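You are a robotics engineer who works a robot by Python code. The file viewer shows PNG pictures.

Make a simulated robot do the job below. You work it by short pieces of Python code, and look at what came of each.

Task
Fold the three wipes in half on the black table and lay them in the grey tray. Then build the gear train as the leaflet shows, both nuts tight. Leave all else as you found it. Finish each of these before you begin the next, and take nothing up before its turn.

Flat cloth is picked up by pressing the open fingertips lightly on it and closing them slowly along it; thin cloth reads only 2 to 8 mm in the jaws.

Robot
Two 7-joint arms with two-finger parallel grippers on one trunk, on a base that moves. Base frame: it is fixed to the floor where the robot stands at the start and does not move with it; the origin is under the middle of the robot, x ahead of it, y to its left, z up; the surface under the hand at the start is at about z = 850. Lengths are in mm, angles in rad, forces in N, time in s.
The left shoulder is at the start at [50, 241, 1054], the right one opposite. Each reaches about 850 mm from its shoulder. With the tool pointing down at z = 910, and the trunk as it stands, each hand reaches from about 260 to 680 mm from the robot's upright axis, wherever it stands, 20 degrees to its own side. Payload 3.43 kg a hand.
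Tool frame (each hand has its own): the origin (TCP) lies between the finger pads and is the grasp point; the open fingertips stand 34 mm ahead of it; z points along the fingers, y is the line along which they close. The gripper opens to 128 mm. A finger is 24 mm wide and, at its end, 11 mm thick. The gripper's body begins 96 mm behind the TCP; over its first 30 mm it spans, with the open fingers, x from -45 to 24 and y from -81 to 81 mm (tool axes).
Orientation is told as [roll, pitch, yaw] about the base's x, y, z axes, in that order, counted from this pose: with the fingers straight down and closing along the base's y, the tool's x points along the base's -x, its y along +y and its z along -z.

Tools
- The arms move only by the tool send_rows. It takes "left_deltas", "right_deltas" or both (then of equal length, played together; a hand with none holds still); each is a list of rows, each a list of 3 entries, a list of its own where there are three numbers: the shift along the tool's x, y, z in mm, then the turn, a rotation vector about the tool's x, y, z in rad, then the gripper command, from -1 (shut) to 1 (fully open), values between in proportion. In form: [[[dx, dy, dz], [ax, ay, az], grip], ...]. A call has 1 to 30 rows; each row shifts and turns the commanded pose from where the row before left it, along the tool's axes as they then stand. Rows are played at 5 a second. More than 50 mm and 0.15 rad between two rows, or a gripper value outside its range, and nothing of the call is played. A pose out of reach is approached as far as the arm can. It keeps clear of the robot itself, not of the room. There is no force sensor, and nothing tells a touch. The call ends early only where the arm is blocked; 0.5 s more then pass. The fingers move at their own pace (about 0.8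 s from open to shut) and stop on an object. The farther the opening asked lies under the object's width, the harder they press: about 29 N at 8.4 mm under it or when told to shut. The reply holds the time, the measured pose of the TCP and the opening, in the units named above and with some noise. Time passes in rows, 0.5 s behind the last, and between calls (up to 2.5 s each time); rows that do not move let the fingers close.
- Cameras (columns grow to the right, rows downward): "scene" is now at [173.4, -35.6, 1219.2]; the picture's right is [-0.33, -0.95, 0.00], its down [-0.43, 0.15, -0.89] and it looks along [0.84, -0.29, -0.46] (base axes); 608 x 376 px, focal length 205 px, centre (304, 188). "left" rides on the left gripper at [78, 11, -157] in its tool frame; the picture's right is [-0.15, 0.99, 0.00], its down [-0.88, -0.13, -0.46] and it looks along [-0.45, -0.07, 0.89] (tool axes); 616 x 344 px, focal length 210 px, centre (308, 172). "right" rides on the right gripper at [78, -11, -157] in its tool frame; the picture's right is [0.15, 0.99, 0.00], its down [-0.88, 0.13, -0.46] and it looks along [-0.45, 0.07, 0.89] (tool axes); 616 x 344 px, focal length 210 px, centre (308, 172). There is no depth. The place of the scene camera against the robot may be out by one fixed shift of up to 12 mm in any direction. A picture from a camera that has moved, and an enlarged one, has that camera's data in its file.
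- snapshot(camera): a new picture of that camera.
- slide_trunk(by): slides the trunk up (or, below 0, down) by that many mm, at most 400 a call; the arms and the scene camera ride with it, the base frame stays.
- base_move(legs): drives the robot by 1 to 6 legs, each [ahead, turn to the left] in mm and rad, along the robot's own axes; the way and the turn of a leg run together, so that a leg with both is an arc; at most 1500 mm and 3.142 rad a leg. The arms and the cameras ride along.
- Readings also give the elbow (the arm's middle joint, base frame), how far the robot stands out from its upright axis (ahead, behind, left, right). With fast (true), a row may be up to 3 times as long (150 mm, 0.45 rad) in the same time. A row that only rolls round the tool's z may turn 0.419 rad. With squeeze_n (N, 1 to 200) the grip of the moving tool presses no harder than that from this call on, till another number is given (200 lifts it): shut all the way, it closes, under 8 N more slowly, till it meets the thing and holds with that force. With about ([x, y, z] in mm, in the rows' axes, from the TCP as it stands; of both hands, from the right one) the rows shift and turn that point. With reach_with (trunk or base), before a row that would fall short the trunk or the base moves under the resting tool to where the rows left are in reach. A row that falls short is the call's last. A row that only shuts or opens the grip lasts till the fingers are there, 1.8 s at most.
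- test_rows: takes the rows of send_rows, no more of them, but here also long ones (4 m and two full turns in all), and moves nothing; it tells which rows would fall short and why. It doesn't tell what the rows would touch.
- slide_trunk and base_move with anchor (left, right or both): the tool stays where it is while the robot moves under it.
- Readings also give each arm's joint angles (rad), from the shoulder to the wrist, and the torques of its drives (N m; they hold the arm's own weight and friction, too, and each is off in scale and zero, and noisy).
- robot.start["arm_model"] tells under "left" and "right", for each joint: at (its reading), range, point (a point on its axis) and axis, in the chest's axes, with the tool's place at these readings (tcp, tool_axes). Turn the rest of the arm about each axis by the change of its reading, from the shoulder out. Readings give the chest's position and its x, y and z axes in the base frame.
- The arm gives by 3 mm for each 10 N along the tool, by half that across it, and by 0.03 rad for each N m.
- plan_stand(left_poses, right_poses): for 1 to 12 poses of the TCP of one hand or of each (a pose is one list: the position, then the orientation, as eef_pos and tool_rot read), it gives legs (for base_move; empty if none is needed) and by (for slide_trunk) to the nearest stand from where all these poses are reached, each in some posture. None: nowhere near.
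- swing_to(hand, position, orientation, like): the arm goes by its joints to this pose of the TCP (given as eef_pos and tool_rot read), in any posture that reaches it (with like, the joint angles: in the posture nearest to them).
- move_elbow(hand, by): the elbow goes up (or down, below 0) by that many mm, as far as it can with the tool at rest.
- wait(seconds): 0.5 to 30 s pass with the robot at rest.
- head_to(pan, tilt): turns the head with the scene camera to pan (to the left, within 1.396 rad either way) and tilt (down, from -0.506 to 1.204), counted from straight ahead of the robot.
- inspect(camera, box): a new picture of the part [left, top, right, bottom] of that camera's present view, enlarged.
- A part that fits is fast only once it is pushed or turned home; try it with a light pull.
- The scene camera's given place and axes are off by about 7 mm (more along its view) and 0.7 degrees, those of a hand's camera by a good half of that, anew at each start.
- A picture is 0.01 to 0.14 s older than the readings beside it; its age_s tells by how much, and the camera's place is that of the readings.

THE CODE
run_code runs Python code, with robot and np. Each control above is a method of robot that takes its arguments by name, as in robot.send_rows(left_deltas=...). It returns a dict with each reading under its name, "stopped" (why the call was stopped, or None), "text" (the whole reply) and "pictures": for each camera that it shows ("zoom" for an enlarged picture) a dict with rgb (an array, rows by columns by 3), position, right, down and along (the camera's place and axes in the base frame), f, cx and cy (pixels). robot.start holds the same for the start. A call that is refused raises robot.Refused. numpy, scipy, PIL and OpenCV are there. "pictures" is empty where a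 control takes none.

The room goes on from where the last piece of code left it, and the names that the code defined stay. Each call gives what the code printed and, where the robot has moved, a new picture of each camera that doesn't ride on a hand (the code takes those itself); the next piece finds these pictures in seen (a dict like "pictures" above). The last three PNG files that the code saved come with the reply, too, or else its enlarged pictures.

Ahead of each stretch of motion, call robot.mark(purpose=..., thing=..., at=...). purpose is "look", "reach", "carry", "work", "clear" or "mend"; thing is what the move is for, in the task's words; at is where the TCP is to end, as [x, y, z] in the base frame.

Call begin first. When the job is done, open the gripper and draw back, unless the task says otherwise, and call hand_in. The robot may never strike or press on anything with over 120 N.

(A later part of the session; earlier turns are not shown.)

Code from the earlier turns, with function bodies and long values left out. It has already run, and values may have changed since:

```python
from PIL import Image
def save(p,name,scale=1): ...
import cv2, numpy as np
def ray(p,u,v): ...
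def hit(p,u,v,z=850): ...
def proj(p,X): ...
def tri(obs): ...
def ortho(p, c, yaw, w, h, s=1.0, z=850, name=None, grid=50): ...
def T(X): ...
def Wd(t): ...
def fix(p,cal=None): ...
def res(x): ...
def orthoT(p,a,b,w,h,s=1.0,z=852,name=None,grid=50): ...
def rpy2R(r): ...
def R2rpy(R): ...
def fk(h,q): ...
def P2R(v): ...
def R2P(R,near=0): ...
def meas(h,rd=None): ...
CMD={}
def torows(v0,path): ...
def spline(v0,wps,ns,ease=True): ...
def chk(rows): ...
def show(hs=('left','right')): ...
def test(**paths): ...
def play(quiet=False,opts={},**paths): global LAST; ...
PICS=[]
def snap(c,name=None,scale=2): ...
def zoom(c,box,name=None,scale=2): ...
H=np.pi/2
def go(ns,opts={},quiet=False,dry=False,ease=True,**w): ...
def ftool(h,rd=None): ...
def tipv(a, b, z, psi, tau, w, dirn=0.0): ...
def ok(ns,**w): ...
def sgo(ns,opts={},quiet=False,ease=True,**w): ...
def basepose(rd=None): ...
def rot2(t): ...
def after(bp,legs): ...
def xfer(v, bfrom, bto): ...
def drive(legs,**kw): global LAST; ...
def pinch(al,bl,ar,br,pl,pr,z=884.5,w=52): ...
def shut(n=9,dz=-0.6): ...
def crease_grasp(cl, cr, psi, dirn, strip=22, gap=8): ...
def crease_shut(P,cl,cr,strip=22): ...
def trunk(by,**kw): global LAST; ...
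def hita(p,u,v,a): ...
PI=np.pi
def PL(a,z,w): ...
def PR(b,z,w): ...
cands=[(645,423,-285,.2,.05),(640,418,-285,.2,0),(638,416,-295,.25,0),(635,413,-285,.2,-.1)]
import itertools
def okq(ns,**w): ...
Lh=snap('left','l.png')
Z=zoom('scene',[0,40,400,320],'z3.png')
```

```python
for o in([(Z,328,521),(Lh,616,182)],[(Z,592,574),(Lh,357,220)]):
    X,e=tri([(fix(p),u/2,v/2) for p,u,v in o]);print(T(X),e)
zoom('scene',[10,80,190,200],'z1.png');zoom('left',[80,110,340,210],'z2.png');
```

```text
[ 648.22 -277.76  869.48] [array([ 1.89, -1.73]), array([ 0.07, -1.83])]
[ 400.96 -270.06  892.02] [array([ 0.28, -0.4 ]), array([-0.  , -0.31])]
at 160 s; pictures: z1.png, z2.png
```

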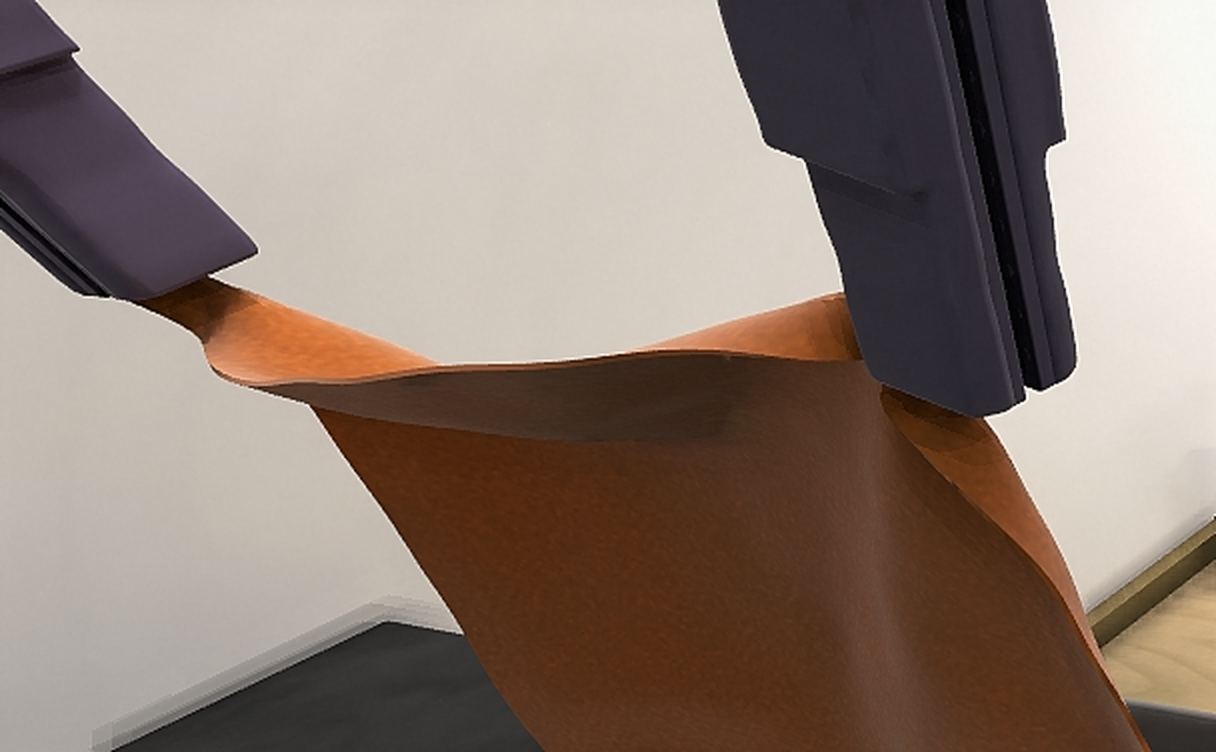

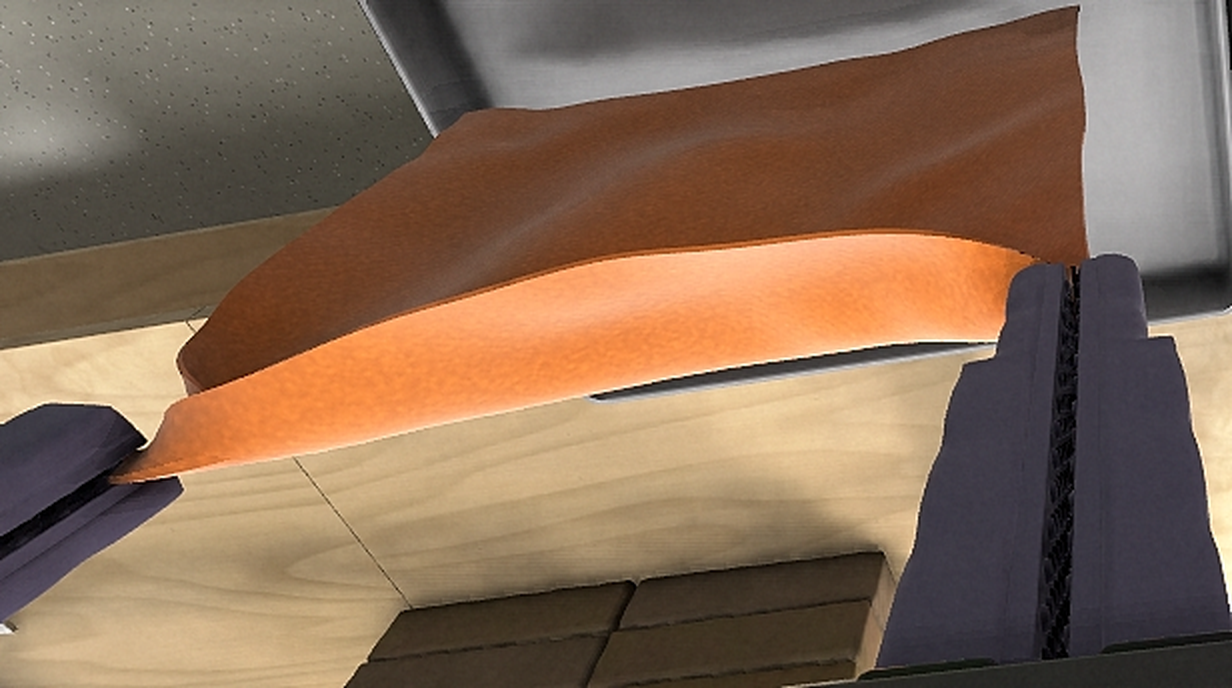

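```python
robot.mark(purpose='mend',thing='orange wipe',at=Wd([420,-374,980]).tolist())
pts=[(-247,1104),(-254,1086),(-285,1052),(-330,1009),(-372,972)]
wl=[tipv(641,b,z,-H,.15,0,-H) for b,z in pts];wr=[tipv(421,b,z-24,-PI,t,0,0) for (b,z),t in zip(pts,[.27,.25,.2,.15,.1])]
sgo([4,2,3,3,4],left=wl,right=wr)
Lh=snap('left','l.png');Z=zoom('scene',[50,130,290,310],'z3.png')
a=orthoT(Lh,540,-315,220,330,2.5,z=856);c=orthoT(Z,540,-315,220,330,2.5,z=856);b=orthoT(snap('right'),540,-315,220,330,2.5,z=856)
Image.fromarray(np.hstack([a,b,c])).save('o0.png')
```

```text
t 163.3 chest [ 155.99   64.05 1056.5 ]
left meas [ 641.15 -366.6  1004.9    -1.57   -0.15   -0.      1.9 ] d [ 0.15  0.32 -0.72] elb [ 641.  -37. 1176.] q [ 2.06  0.61 -1.85  1.11  1.91 -1.61  0.06] tq [14.55 -2.14  5.   -0.47 -0.2   0.31  0.03]
right meas [ 417.86 -371.77  982.     -3.14   -0.01   -0.1     2.1 ] d [0.25 0.23 0.17] elb [ 100. -331. 1166.] q [ 1.94 -0.04 -1.6   1.03 -1.23  1.61 -0.07] tq [12.96  2.76  4.85 -1.55  0.12 -0.35  0.03]
at 163 s; pictures: scene, l.png, z3.png, o0.png
```

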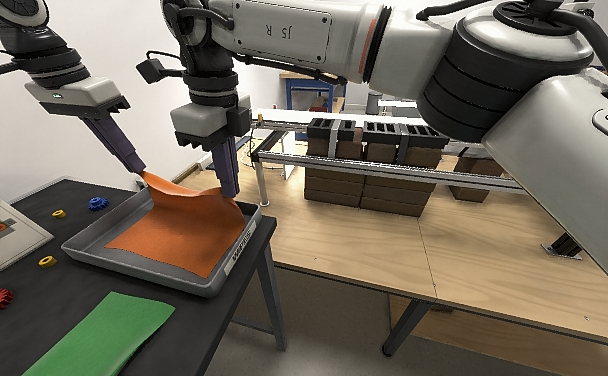

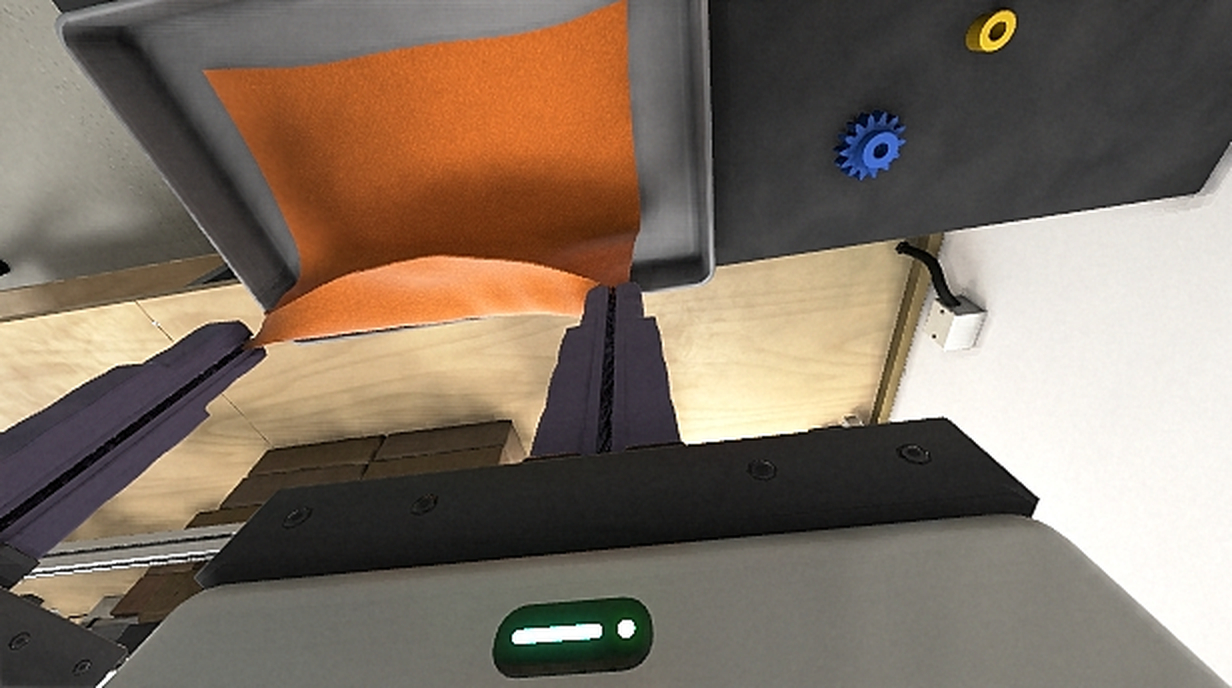

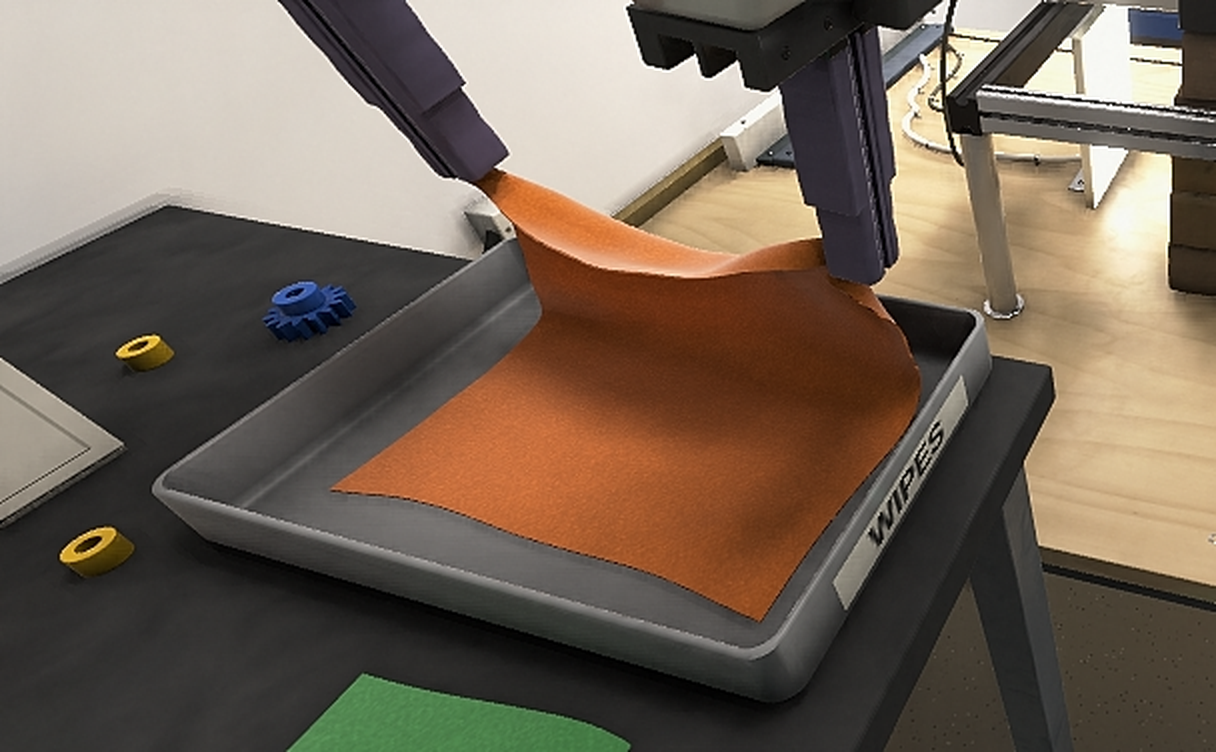

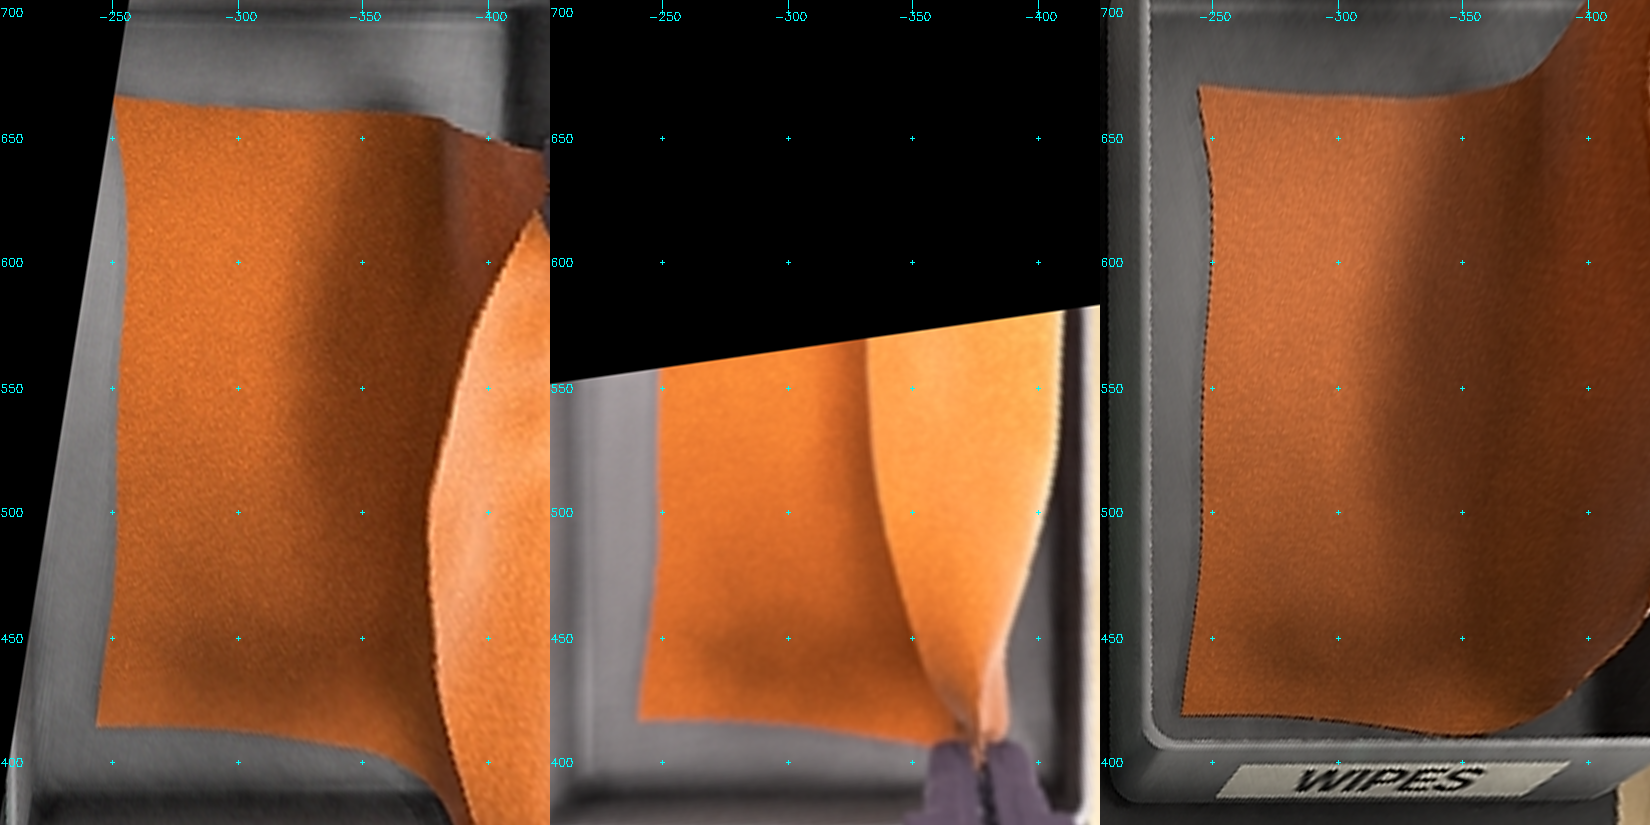

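```python
robot.mark(purpose='mend',thing='orange wipe',at=Wd([421,-273,898]).tolist())
wl=[tipv(a,b,z,-H,.15,0,-H) for a,b,z in[(644,-340,950),(647,-300,913),(649,-272,881),(650,-258,865)]]
wr=[tipv(421,b,z,-PI,t,0,-H) for b,z,t in[(-345,931,.03),(-312,901,.1),(-289,877,.15),(-277,865,.18)]]
sgo([3,3,3,3],left=wl,right=wr)
Lh=snap('left','l.png');Z=zoom('scene',[50,170,290,310],'z3.png')
a=orthoT(Lh,540,-315,220,330,2.5,z=857);c=orthoT(Z,540,-315,220,330,2.5,z=857);b=orthoT(snap('right'),540,-315,220,330,2.5,z=857)
Image.fromarray(np.hstack([a,b,c])).save('o0.png')
```

```text
t 166.1 chest [ 155.99   64.05 1056.2 ]
left meas [ 650.26 -253.11  898.5    -1.57   -0.15    0.01    2.1 ] d [ 0.26 -0.19 -0.12] elb [ 698.   79. 1123.] q [ 2.03  1.06 -1.93  1.73  1.76 -1.44  0.22] tq [10.35 -3.28  6.13  0.06 -0.12  0.13 -0.06]
right meas [ 421.04 -270.41  898.5    -3.14   -0.18    0.      2.1 ] d [0.04 0.5  0.05] elb [ 133. -308. 1165.] q [ 1.95 -0.17 -1.73  1.38 -1.33  1.49  0.35] tq [10.35  4.46  5.32 -2.37 -0.02 -0.13 -0.04]
at 166 s; pictures: scene, l.png, z3.png, o0.png
```

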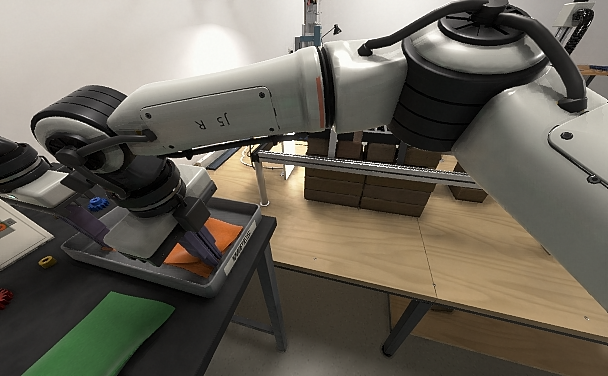

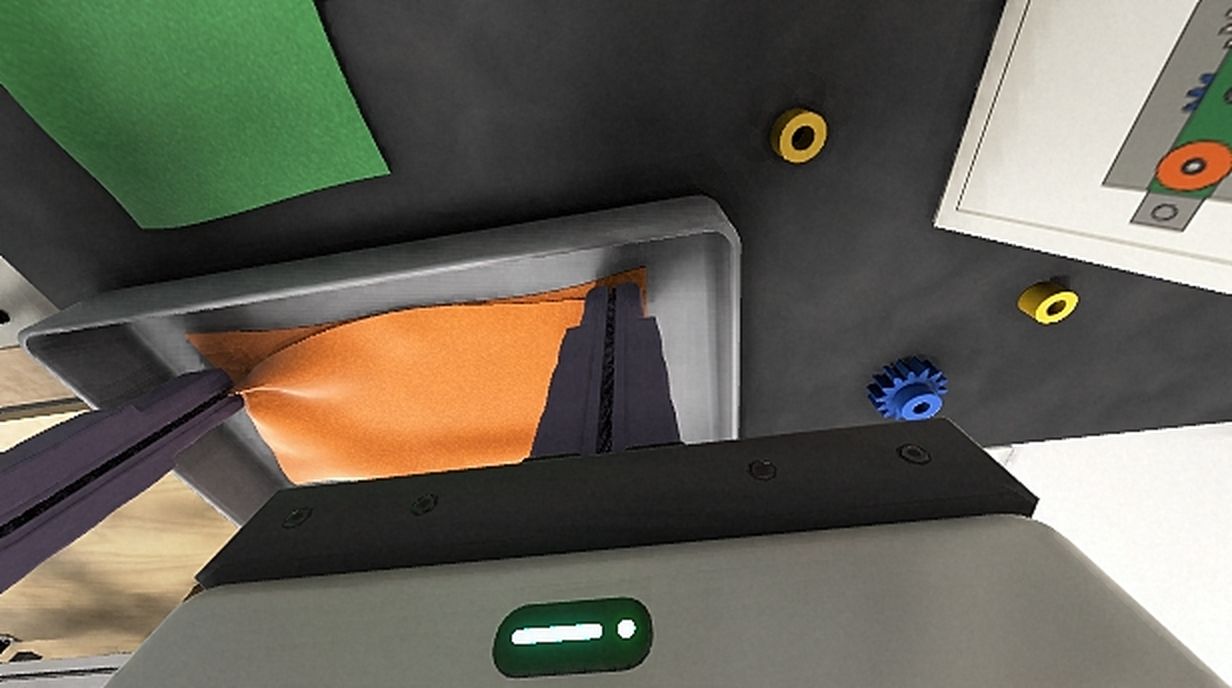

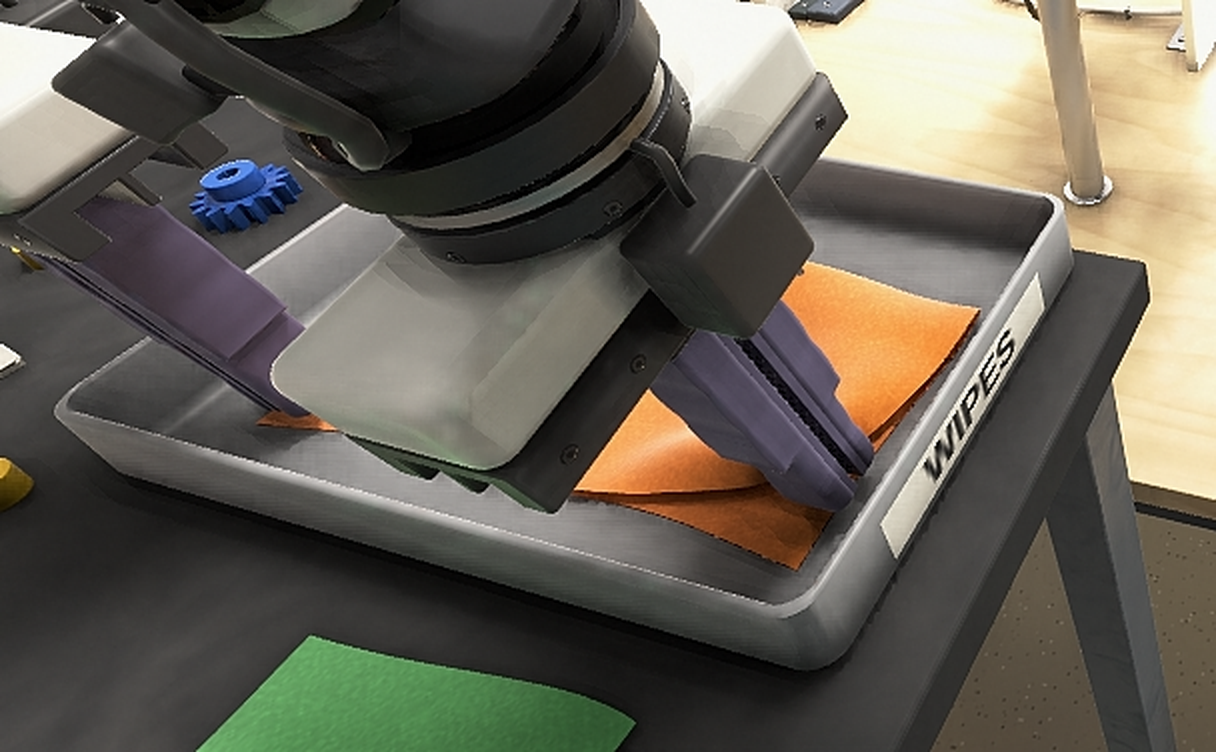

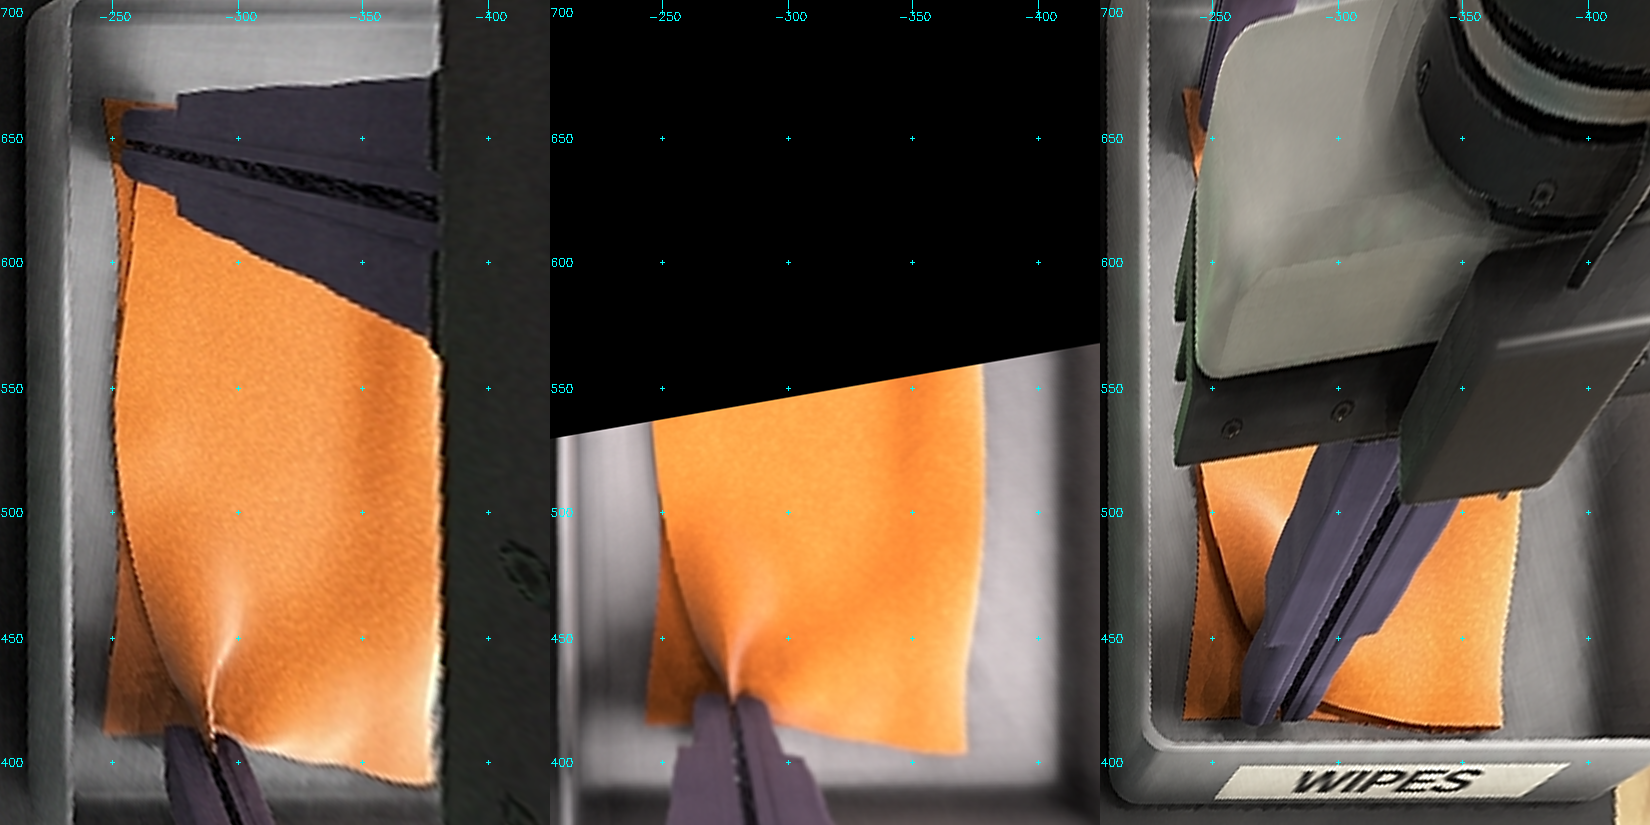

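```python
bp=basepose();legs=[[0,0.81]];bo=after(bp,legs);print(bp,bo)
hl=xfer([470,42,950,-H,0,0,30],bo,bp);hr=xfer([470,-168,950,-H,0,0,30],bo,bp);print(hl,hr)
robot.mark(purpose='clear',thing='orange wipe',at=Wd(hr[:3]).tolist())
wl=[tipv(651,-257,867,-H,.15,20,-H),tipv(654,-252,895,-H,.12,26,-H),[590,-235,950,-H-.2,0,0,30]]
wr=[tipv(421,-274,867,-PI,.18,24,-H),tipv(421,-264,895,-PI,.14,30,-H),[370,-280,950,-PI+.2,0,0,30]]
sgo([4,3,3,6],left=wl+[hl],right=wr+[hr])
Z=zoom('scene',[50,170,290,310],'z3.png');orthoT(Z,540,-315,220,330,2.5,z=857,name='o0.png');snap('left','l.png');
```

```text
[155.99  64.05  -1.16] [155.99  64.05  -0.35]
[ 356.53 -178.58  950.     -2.38    0.      0.     30.  ] [ 204.43 -323.38  950.     -2.38    0.      0.     30.  ]
t 170.9 chest [ 156.14   64.04 1057.2 ]
left meas [ 356.17 -178.05  950.1    -2.38    0.     -0.     30.2 ] d [-0.37  0.53  0.1 ] elb [ 622.  -41. 1204.] q [ 2.14  0.55 -1.67  2.16  2.09 -1.48  0.35] tq [ 9.01 -0.04  4.71 -1.65 -0.07  0.13 -0.06]
right meas [ 204.71 -322.66  950.2    -2.38    0.      0.     30.  ] d [0.28 0.72 0.2 ] elb [ -89. -373. 1146.] q [ 1.9   0.6  -1.52  1.96 -1.22  1.68 -0.53] tq [10.27  0.02  5.18 -2.12  0.24 -0.07  0.06]
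at 171 s; pictures: scene, z3.png, o0.png, l.png
```

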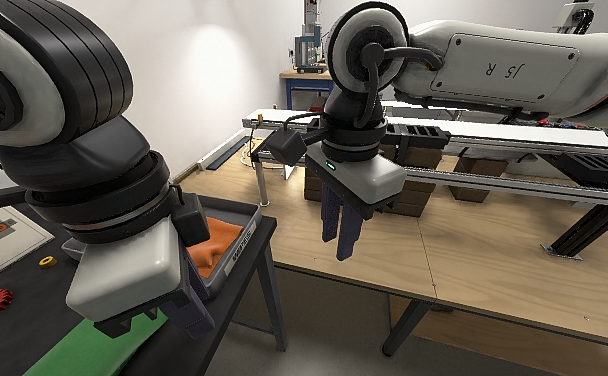

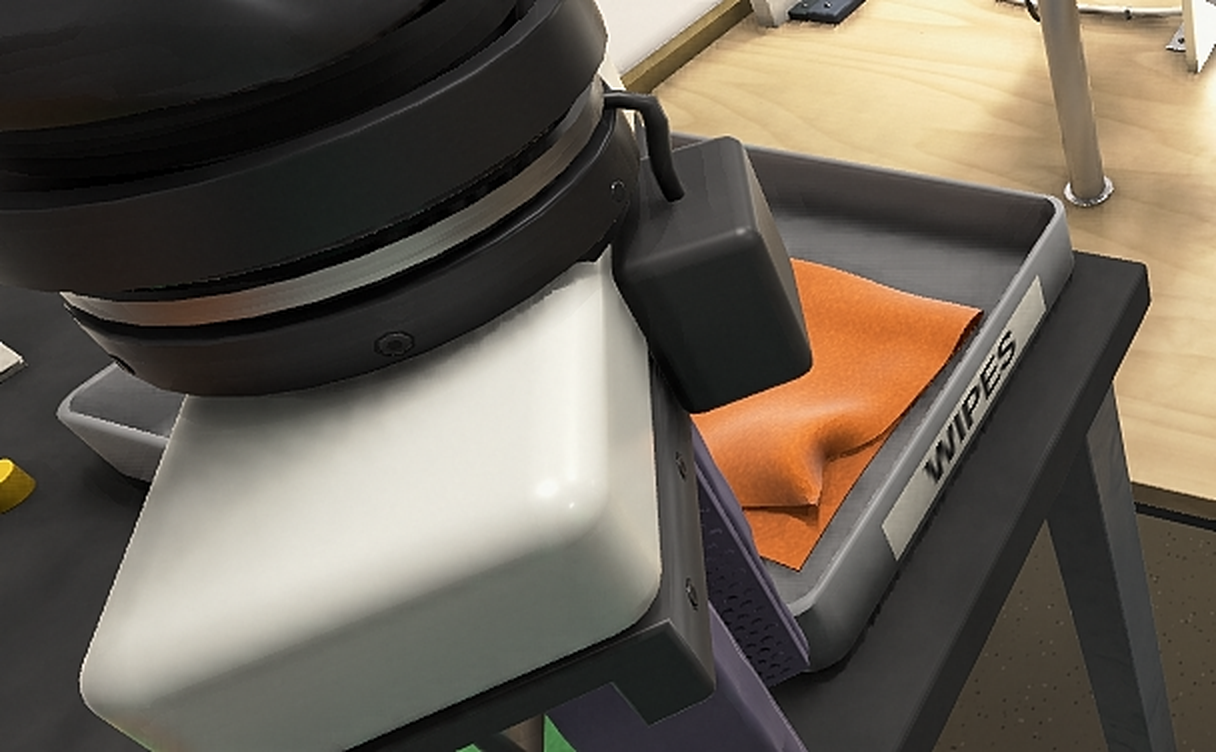

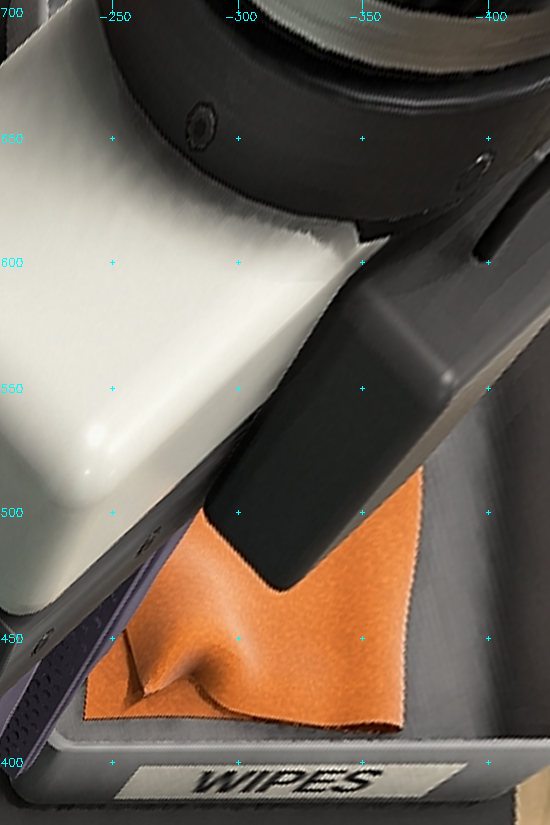

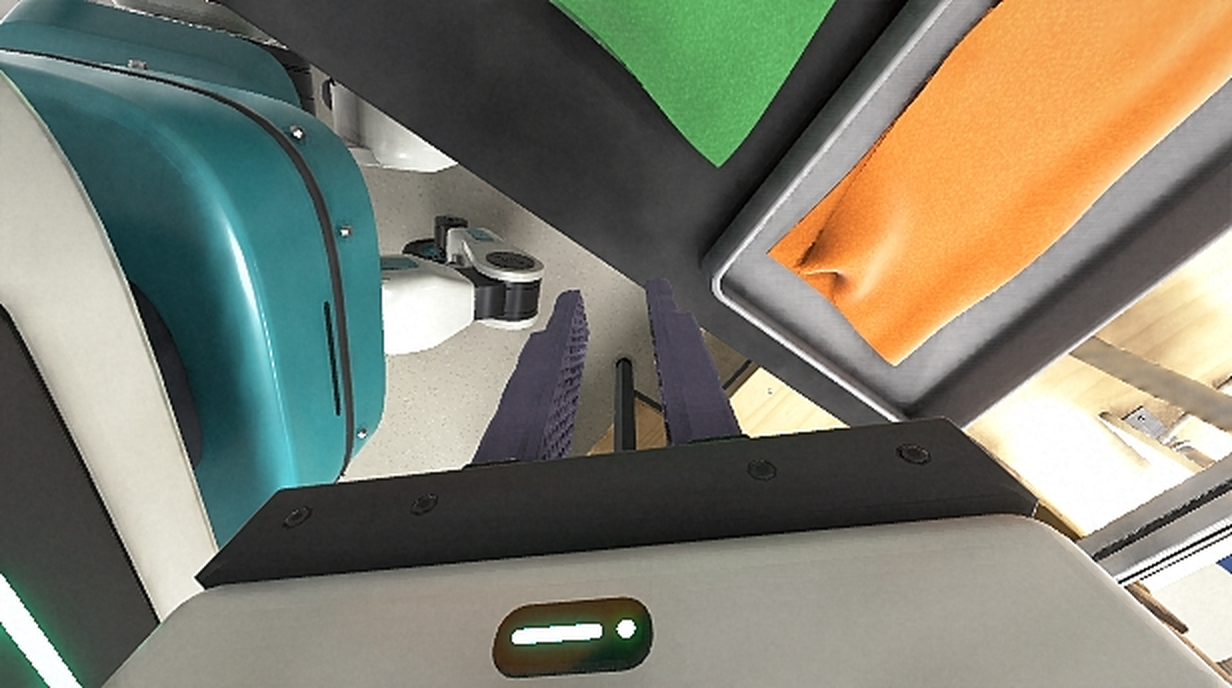

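```python
Z1=zoom('left',[365,100,465,190],'z1.png')
robot.mark(purpose='reach',thing='green wipe',at=Wd([445,-168,886]).tolist())
drive(legs)
Rh=snap('right','r.png');Lh=snap('left');Z=zoom('scene',[330,200,530,324],'z3.png')
```

```text
left ride err [0.08 0.88 0.   0.   0.   0.  ]
right ride err [-0.24  0.57  0.3   0.   -0.    0.  ]
base [155.92  63.84  -0.32] want [156.14  64.04  -0.35] None z 1057.2 [440.0, 280.0, 440.0, 460.0]
at 174 s; pictures: scene, z1.png, r.png, z3.png
```

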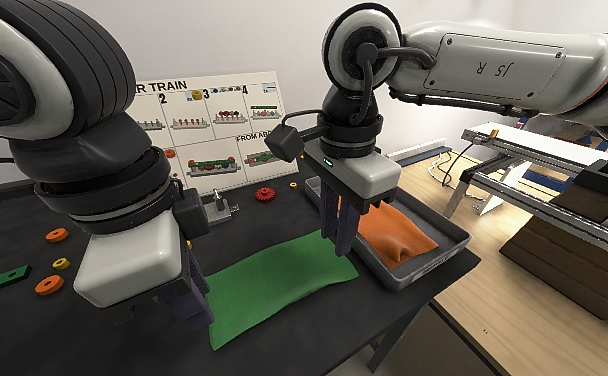

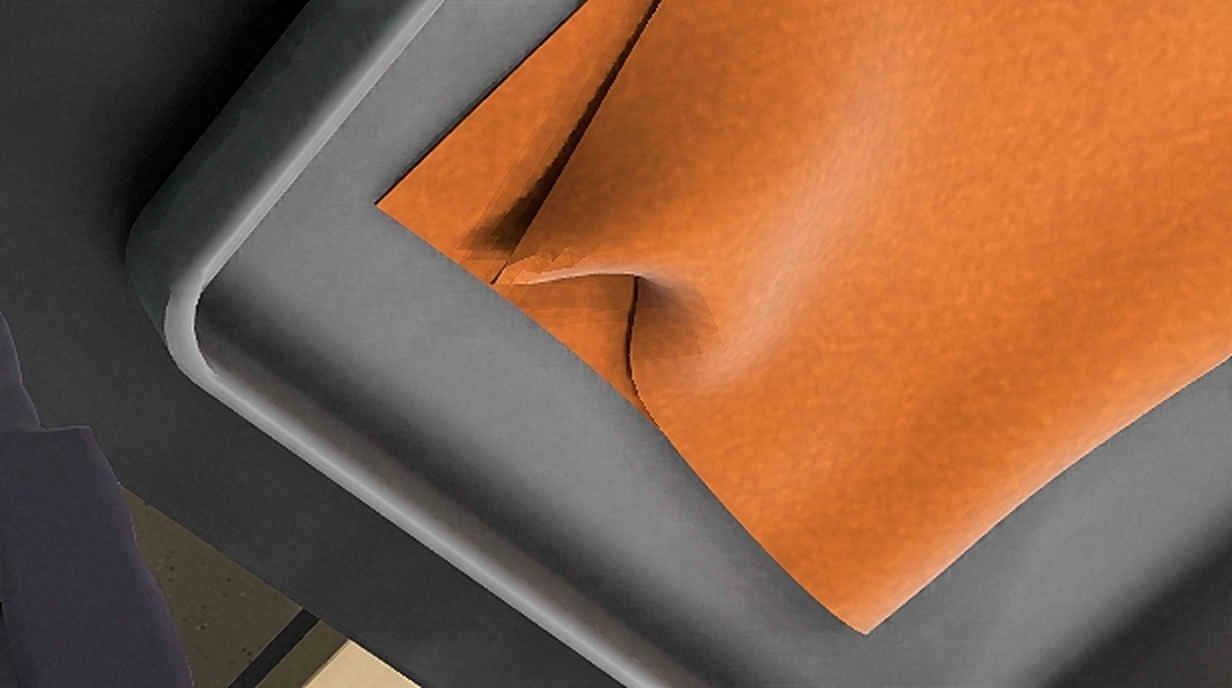

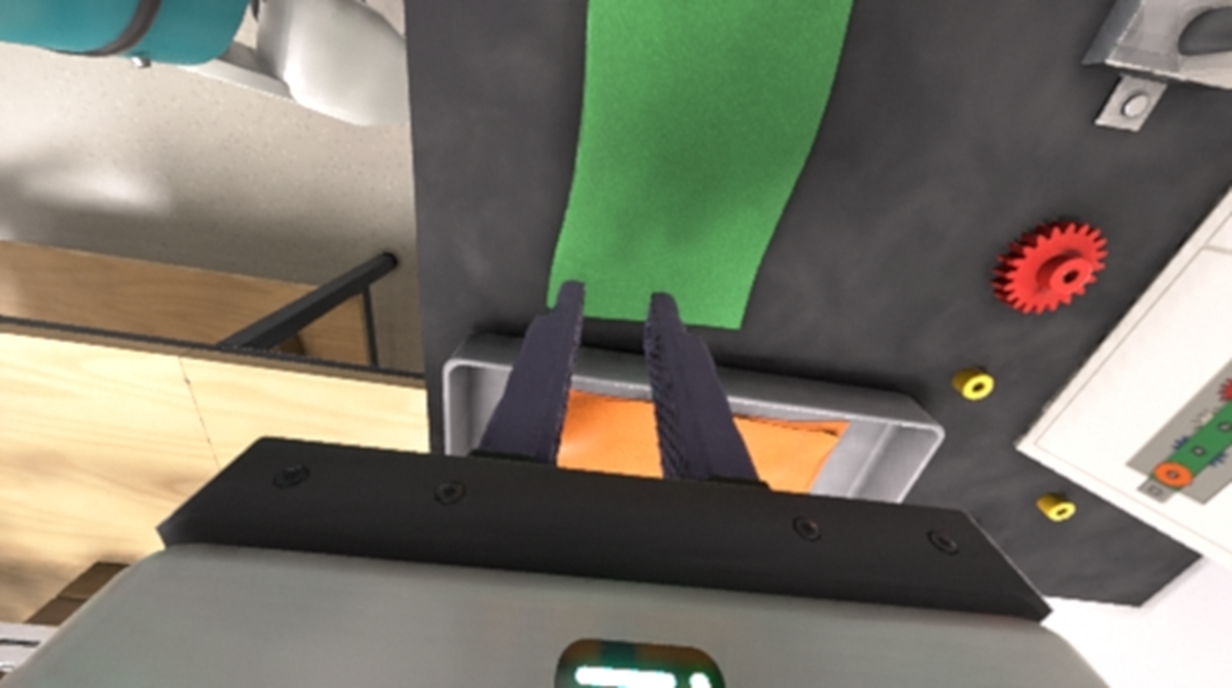

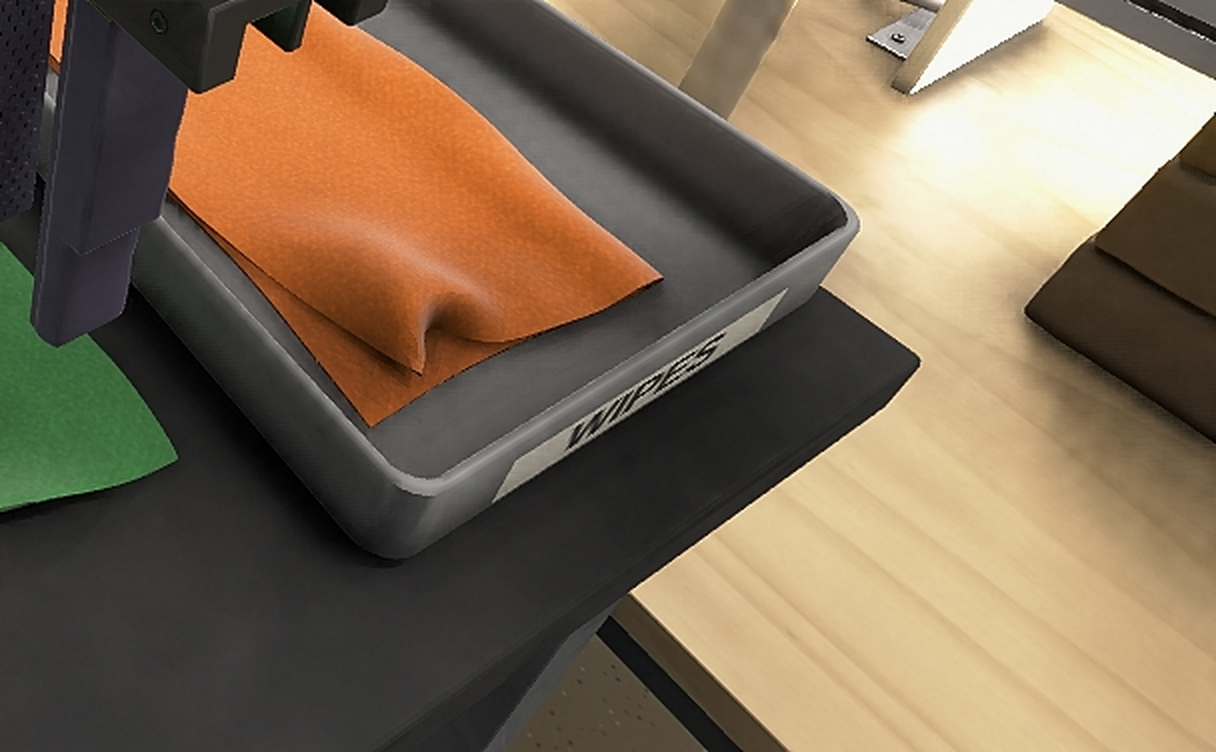

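```python
robot.mark(purpose='mend',thing='orange wipe',at=Wd([420,-248,895]).tolist())
sgo([5,3,8,3],right=[[442,-315,945,-H,0,0,0],[438,-320,895.5,-H,0,0,0],[420,-250,894.3,-H,0,0,0],[425,-246,945,-H,0,0,10]])
Rh=snap('right','r.png');Z=zoom('scene',[330,200,530,324],'z3.png')
```

```text
t 177.9 chest [ 155.99   63.91 1058.1 ]
right meas [ 424.73 -245.3   946.     -1.57   -0.     -0.     10.1 ] d [-0.27  0.7   1.  ] elb [ 231. -467. 1122.] q [ 1.89  0.94 -1.49  2.14 -1.23  1.75 -0.66] tq [ 8.24 -0.49  5.1  -1.72  0.13 -0.2  -0.03]
at 178 s; pictures: scene, r.png, z3.png
```

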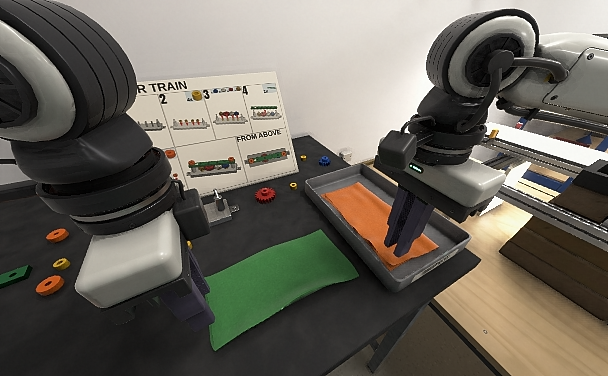

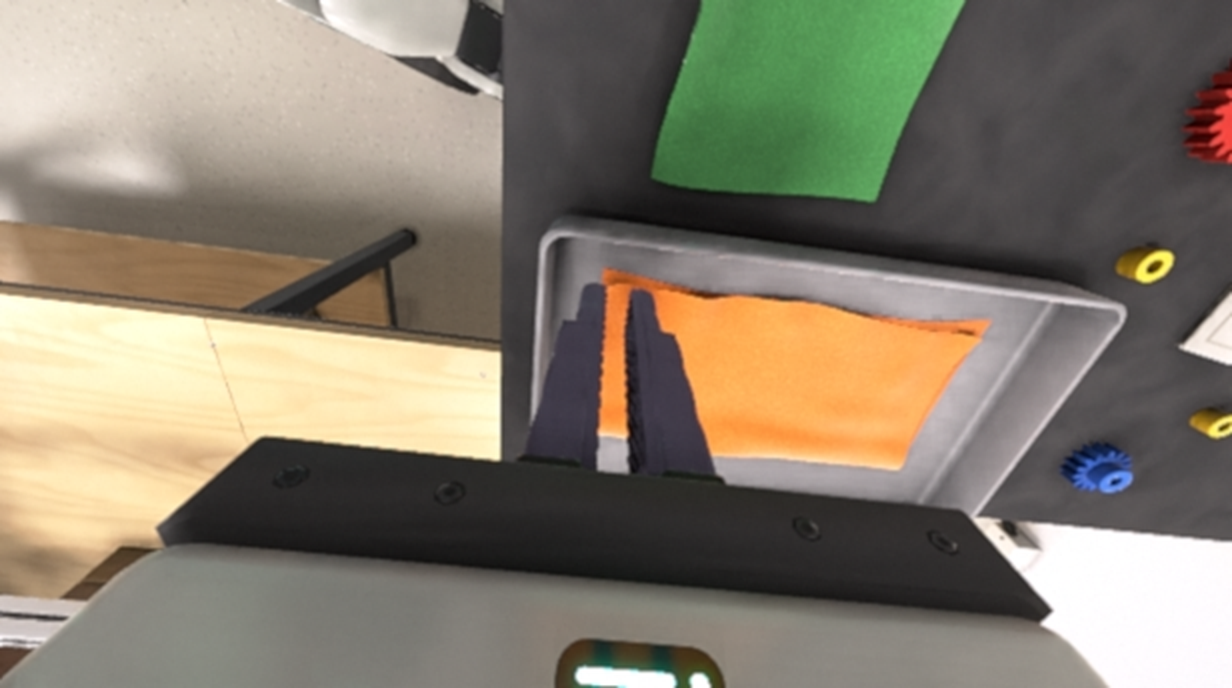

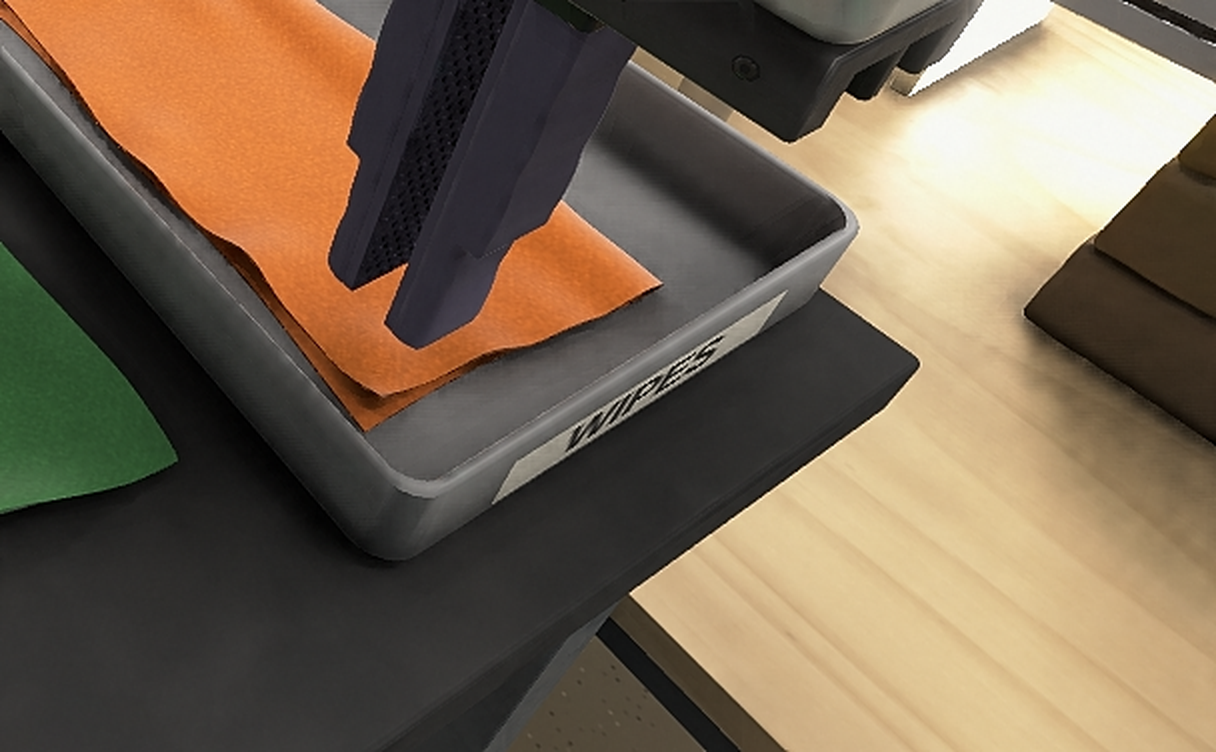

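```python
Lh=snap('left')
a=orthoT(Lh,490,20,130,170,5,z=856,grid=10);b=orthoT(PICS[-4],490,-150,130,170,5,z=856,grid=10)
print([(p['cam'],T(p['position'])) for p in PICS[-5:]])
Image.fromarray(np.hstack([a,b])).save('o0.png')
```

```text
[('left', array([ 418.97, -133.39, 1108.2 ])), ('right', array([ 462.96,  -80.47, 1108.3 ])), ('left', array([ 478.91,  129.15, 1108.  ])), ('right', array([ 413.08, -166.88, 1103.8 ])), ('left', array([ 478.91,  129.29, 1108.1 ]))]
at 178 s; pictures: o0.png
```

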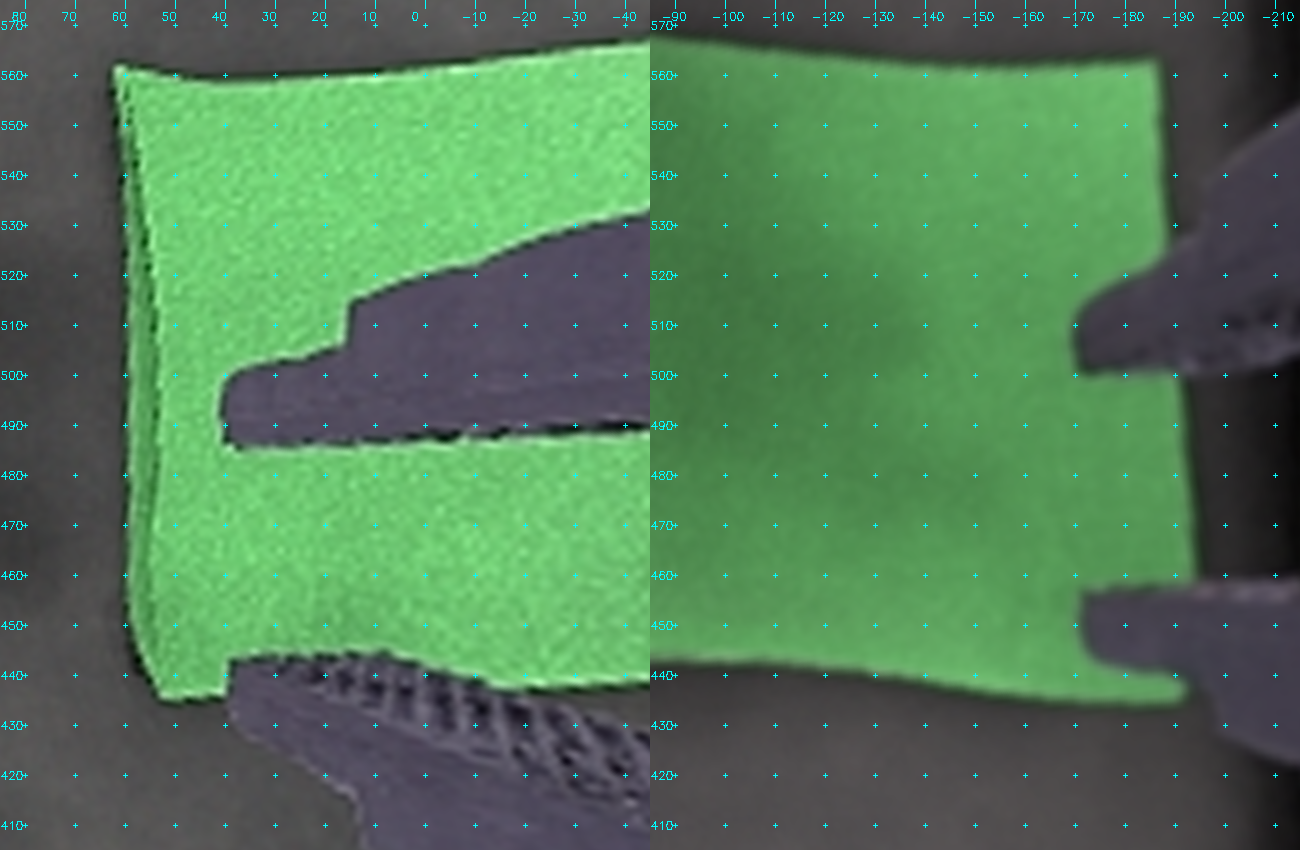

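```python
robot.mark(purpose='reach',thing='green wipe',at=Wd([441,-171,886]).tolist())
def crease_grasp(cl,cr,psi,dirn,strip=21,gap=8,n0=4):
    d=np.array([np.cos(dirn),np.sin(dirn)]);w=strip+gap
    def P(c,off,z,ww): q=np.array(c)+d*off; return tipv(q[0],q[1],z,psi,-.06,ww,dirn)
    sgo([n0,2,3],left=[P(cl,gap-w/2,900,w),P(cl,gap-w/2,868,w),P(cl,gap-w/2,851.6,w)],right=[P(cr,gap-w/2,900,w),P(cr,gap-w/2,868,w),P(cr,gap-w/2,851.6,w)])
    go([9,2],ease=False,left=[P(cl,-strip+1.5,852.2,0),P(cl,-strip+1.5,852.6,0)],right=[P(cr,-strip+1.5,852.2,0),P(cr,-strip+1.5,852.6,0)])
crease_grasp((436,37),(435,-171),-H,PI)
zoom('left',[220,80,420,192],'z1.png');zoom('right',[220,80,420,192],'z2.png');
```

```text
t 180.3 chest [ 155.92   63.98 1057.2 ]
left meas [440.55  38.02 885.8   -1.56   0.    -0.06  29.2 ] d [0.09 1.02 0.26] elb [ 555.  297. 1198.] q [ 2.09  0.41 -1.77  2.29  1.9  -1.32  0.55] tq [ 9.39 -0.51  4.14 -0.96 -0.1   0.03 -0.03]
right meas [ 439.12 -170.37  886.2    -1.57    0.     -0.06   29.  ] d [-0.35  0.63  0.66] elb [ 291. -439. 1112.] q [ 1.8   0.74 -1.57  2.23 -1.4   1.56 -0.4 ] tq [ 9.19  0.17  4.92 -1.14  0.17 -0.15  0.  ]
t 183.6 chest [ 155.57   64.05 1057.2 ]
left meas [453.78  38.14 886.8   -1.57  -0.    -0.06   2.5 ] d [0.31 1.14 0.26] elb [ 557.  306. 1194.] q [ 2.08  0.44 -1.77  2.27  1.89 -1.33  0.49] tq [ 9.95 -0.24  4.3  -0.77  0.06 -0.47  0.03]
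right meas [ 450.79 -170.22  888.6    -1.57   -0.     -0.05    2.1 ] d [-1.67  0.78  2.06] elb [ 297. -435. 1113.] q [ 1.8   0.71 -1.57  2.18 -1.4   1.57 -0.43] tq [ 8.26  0.69  4.41 -1.79 -0.7  -0.4  -0.04]
at 184 s; pictures: scene, z1.png, z2.png
```

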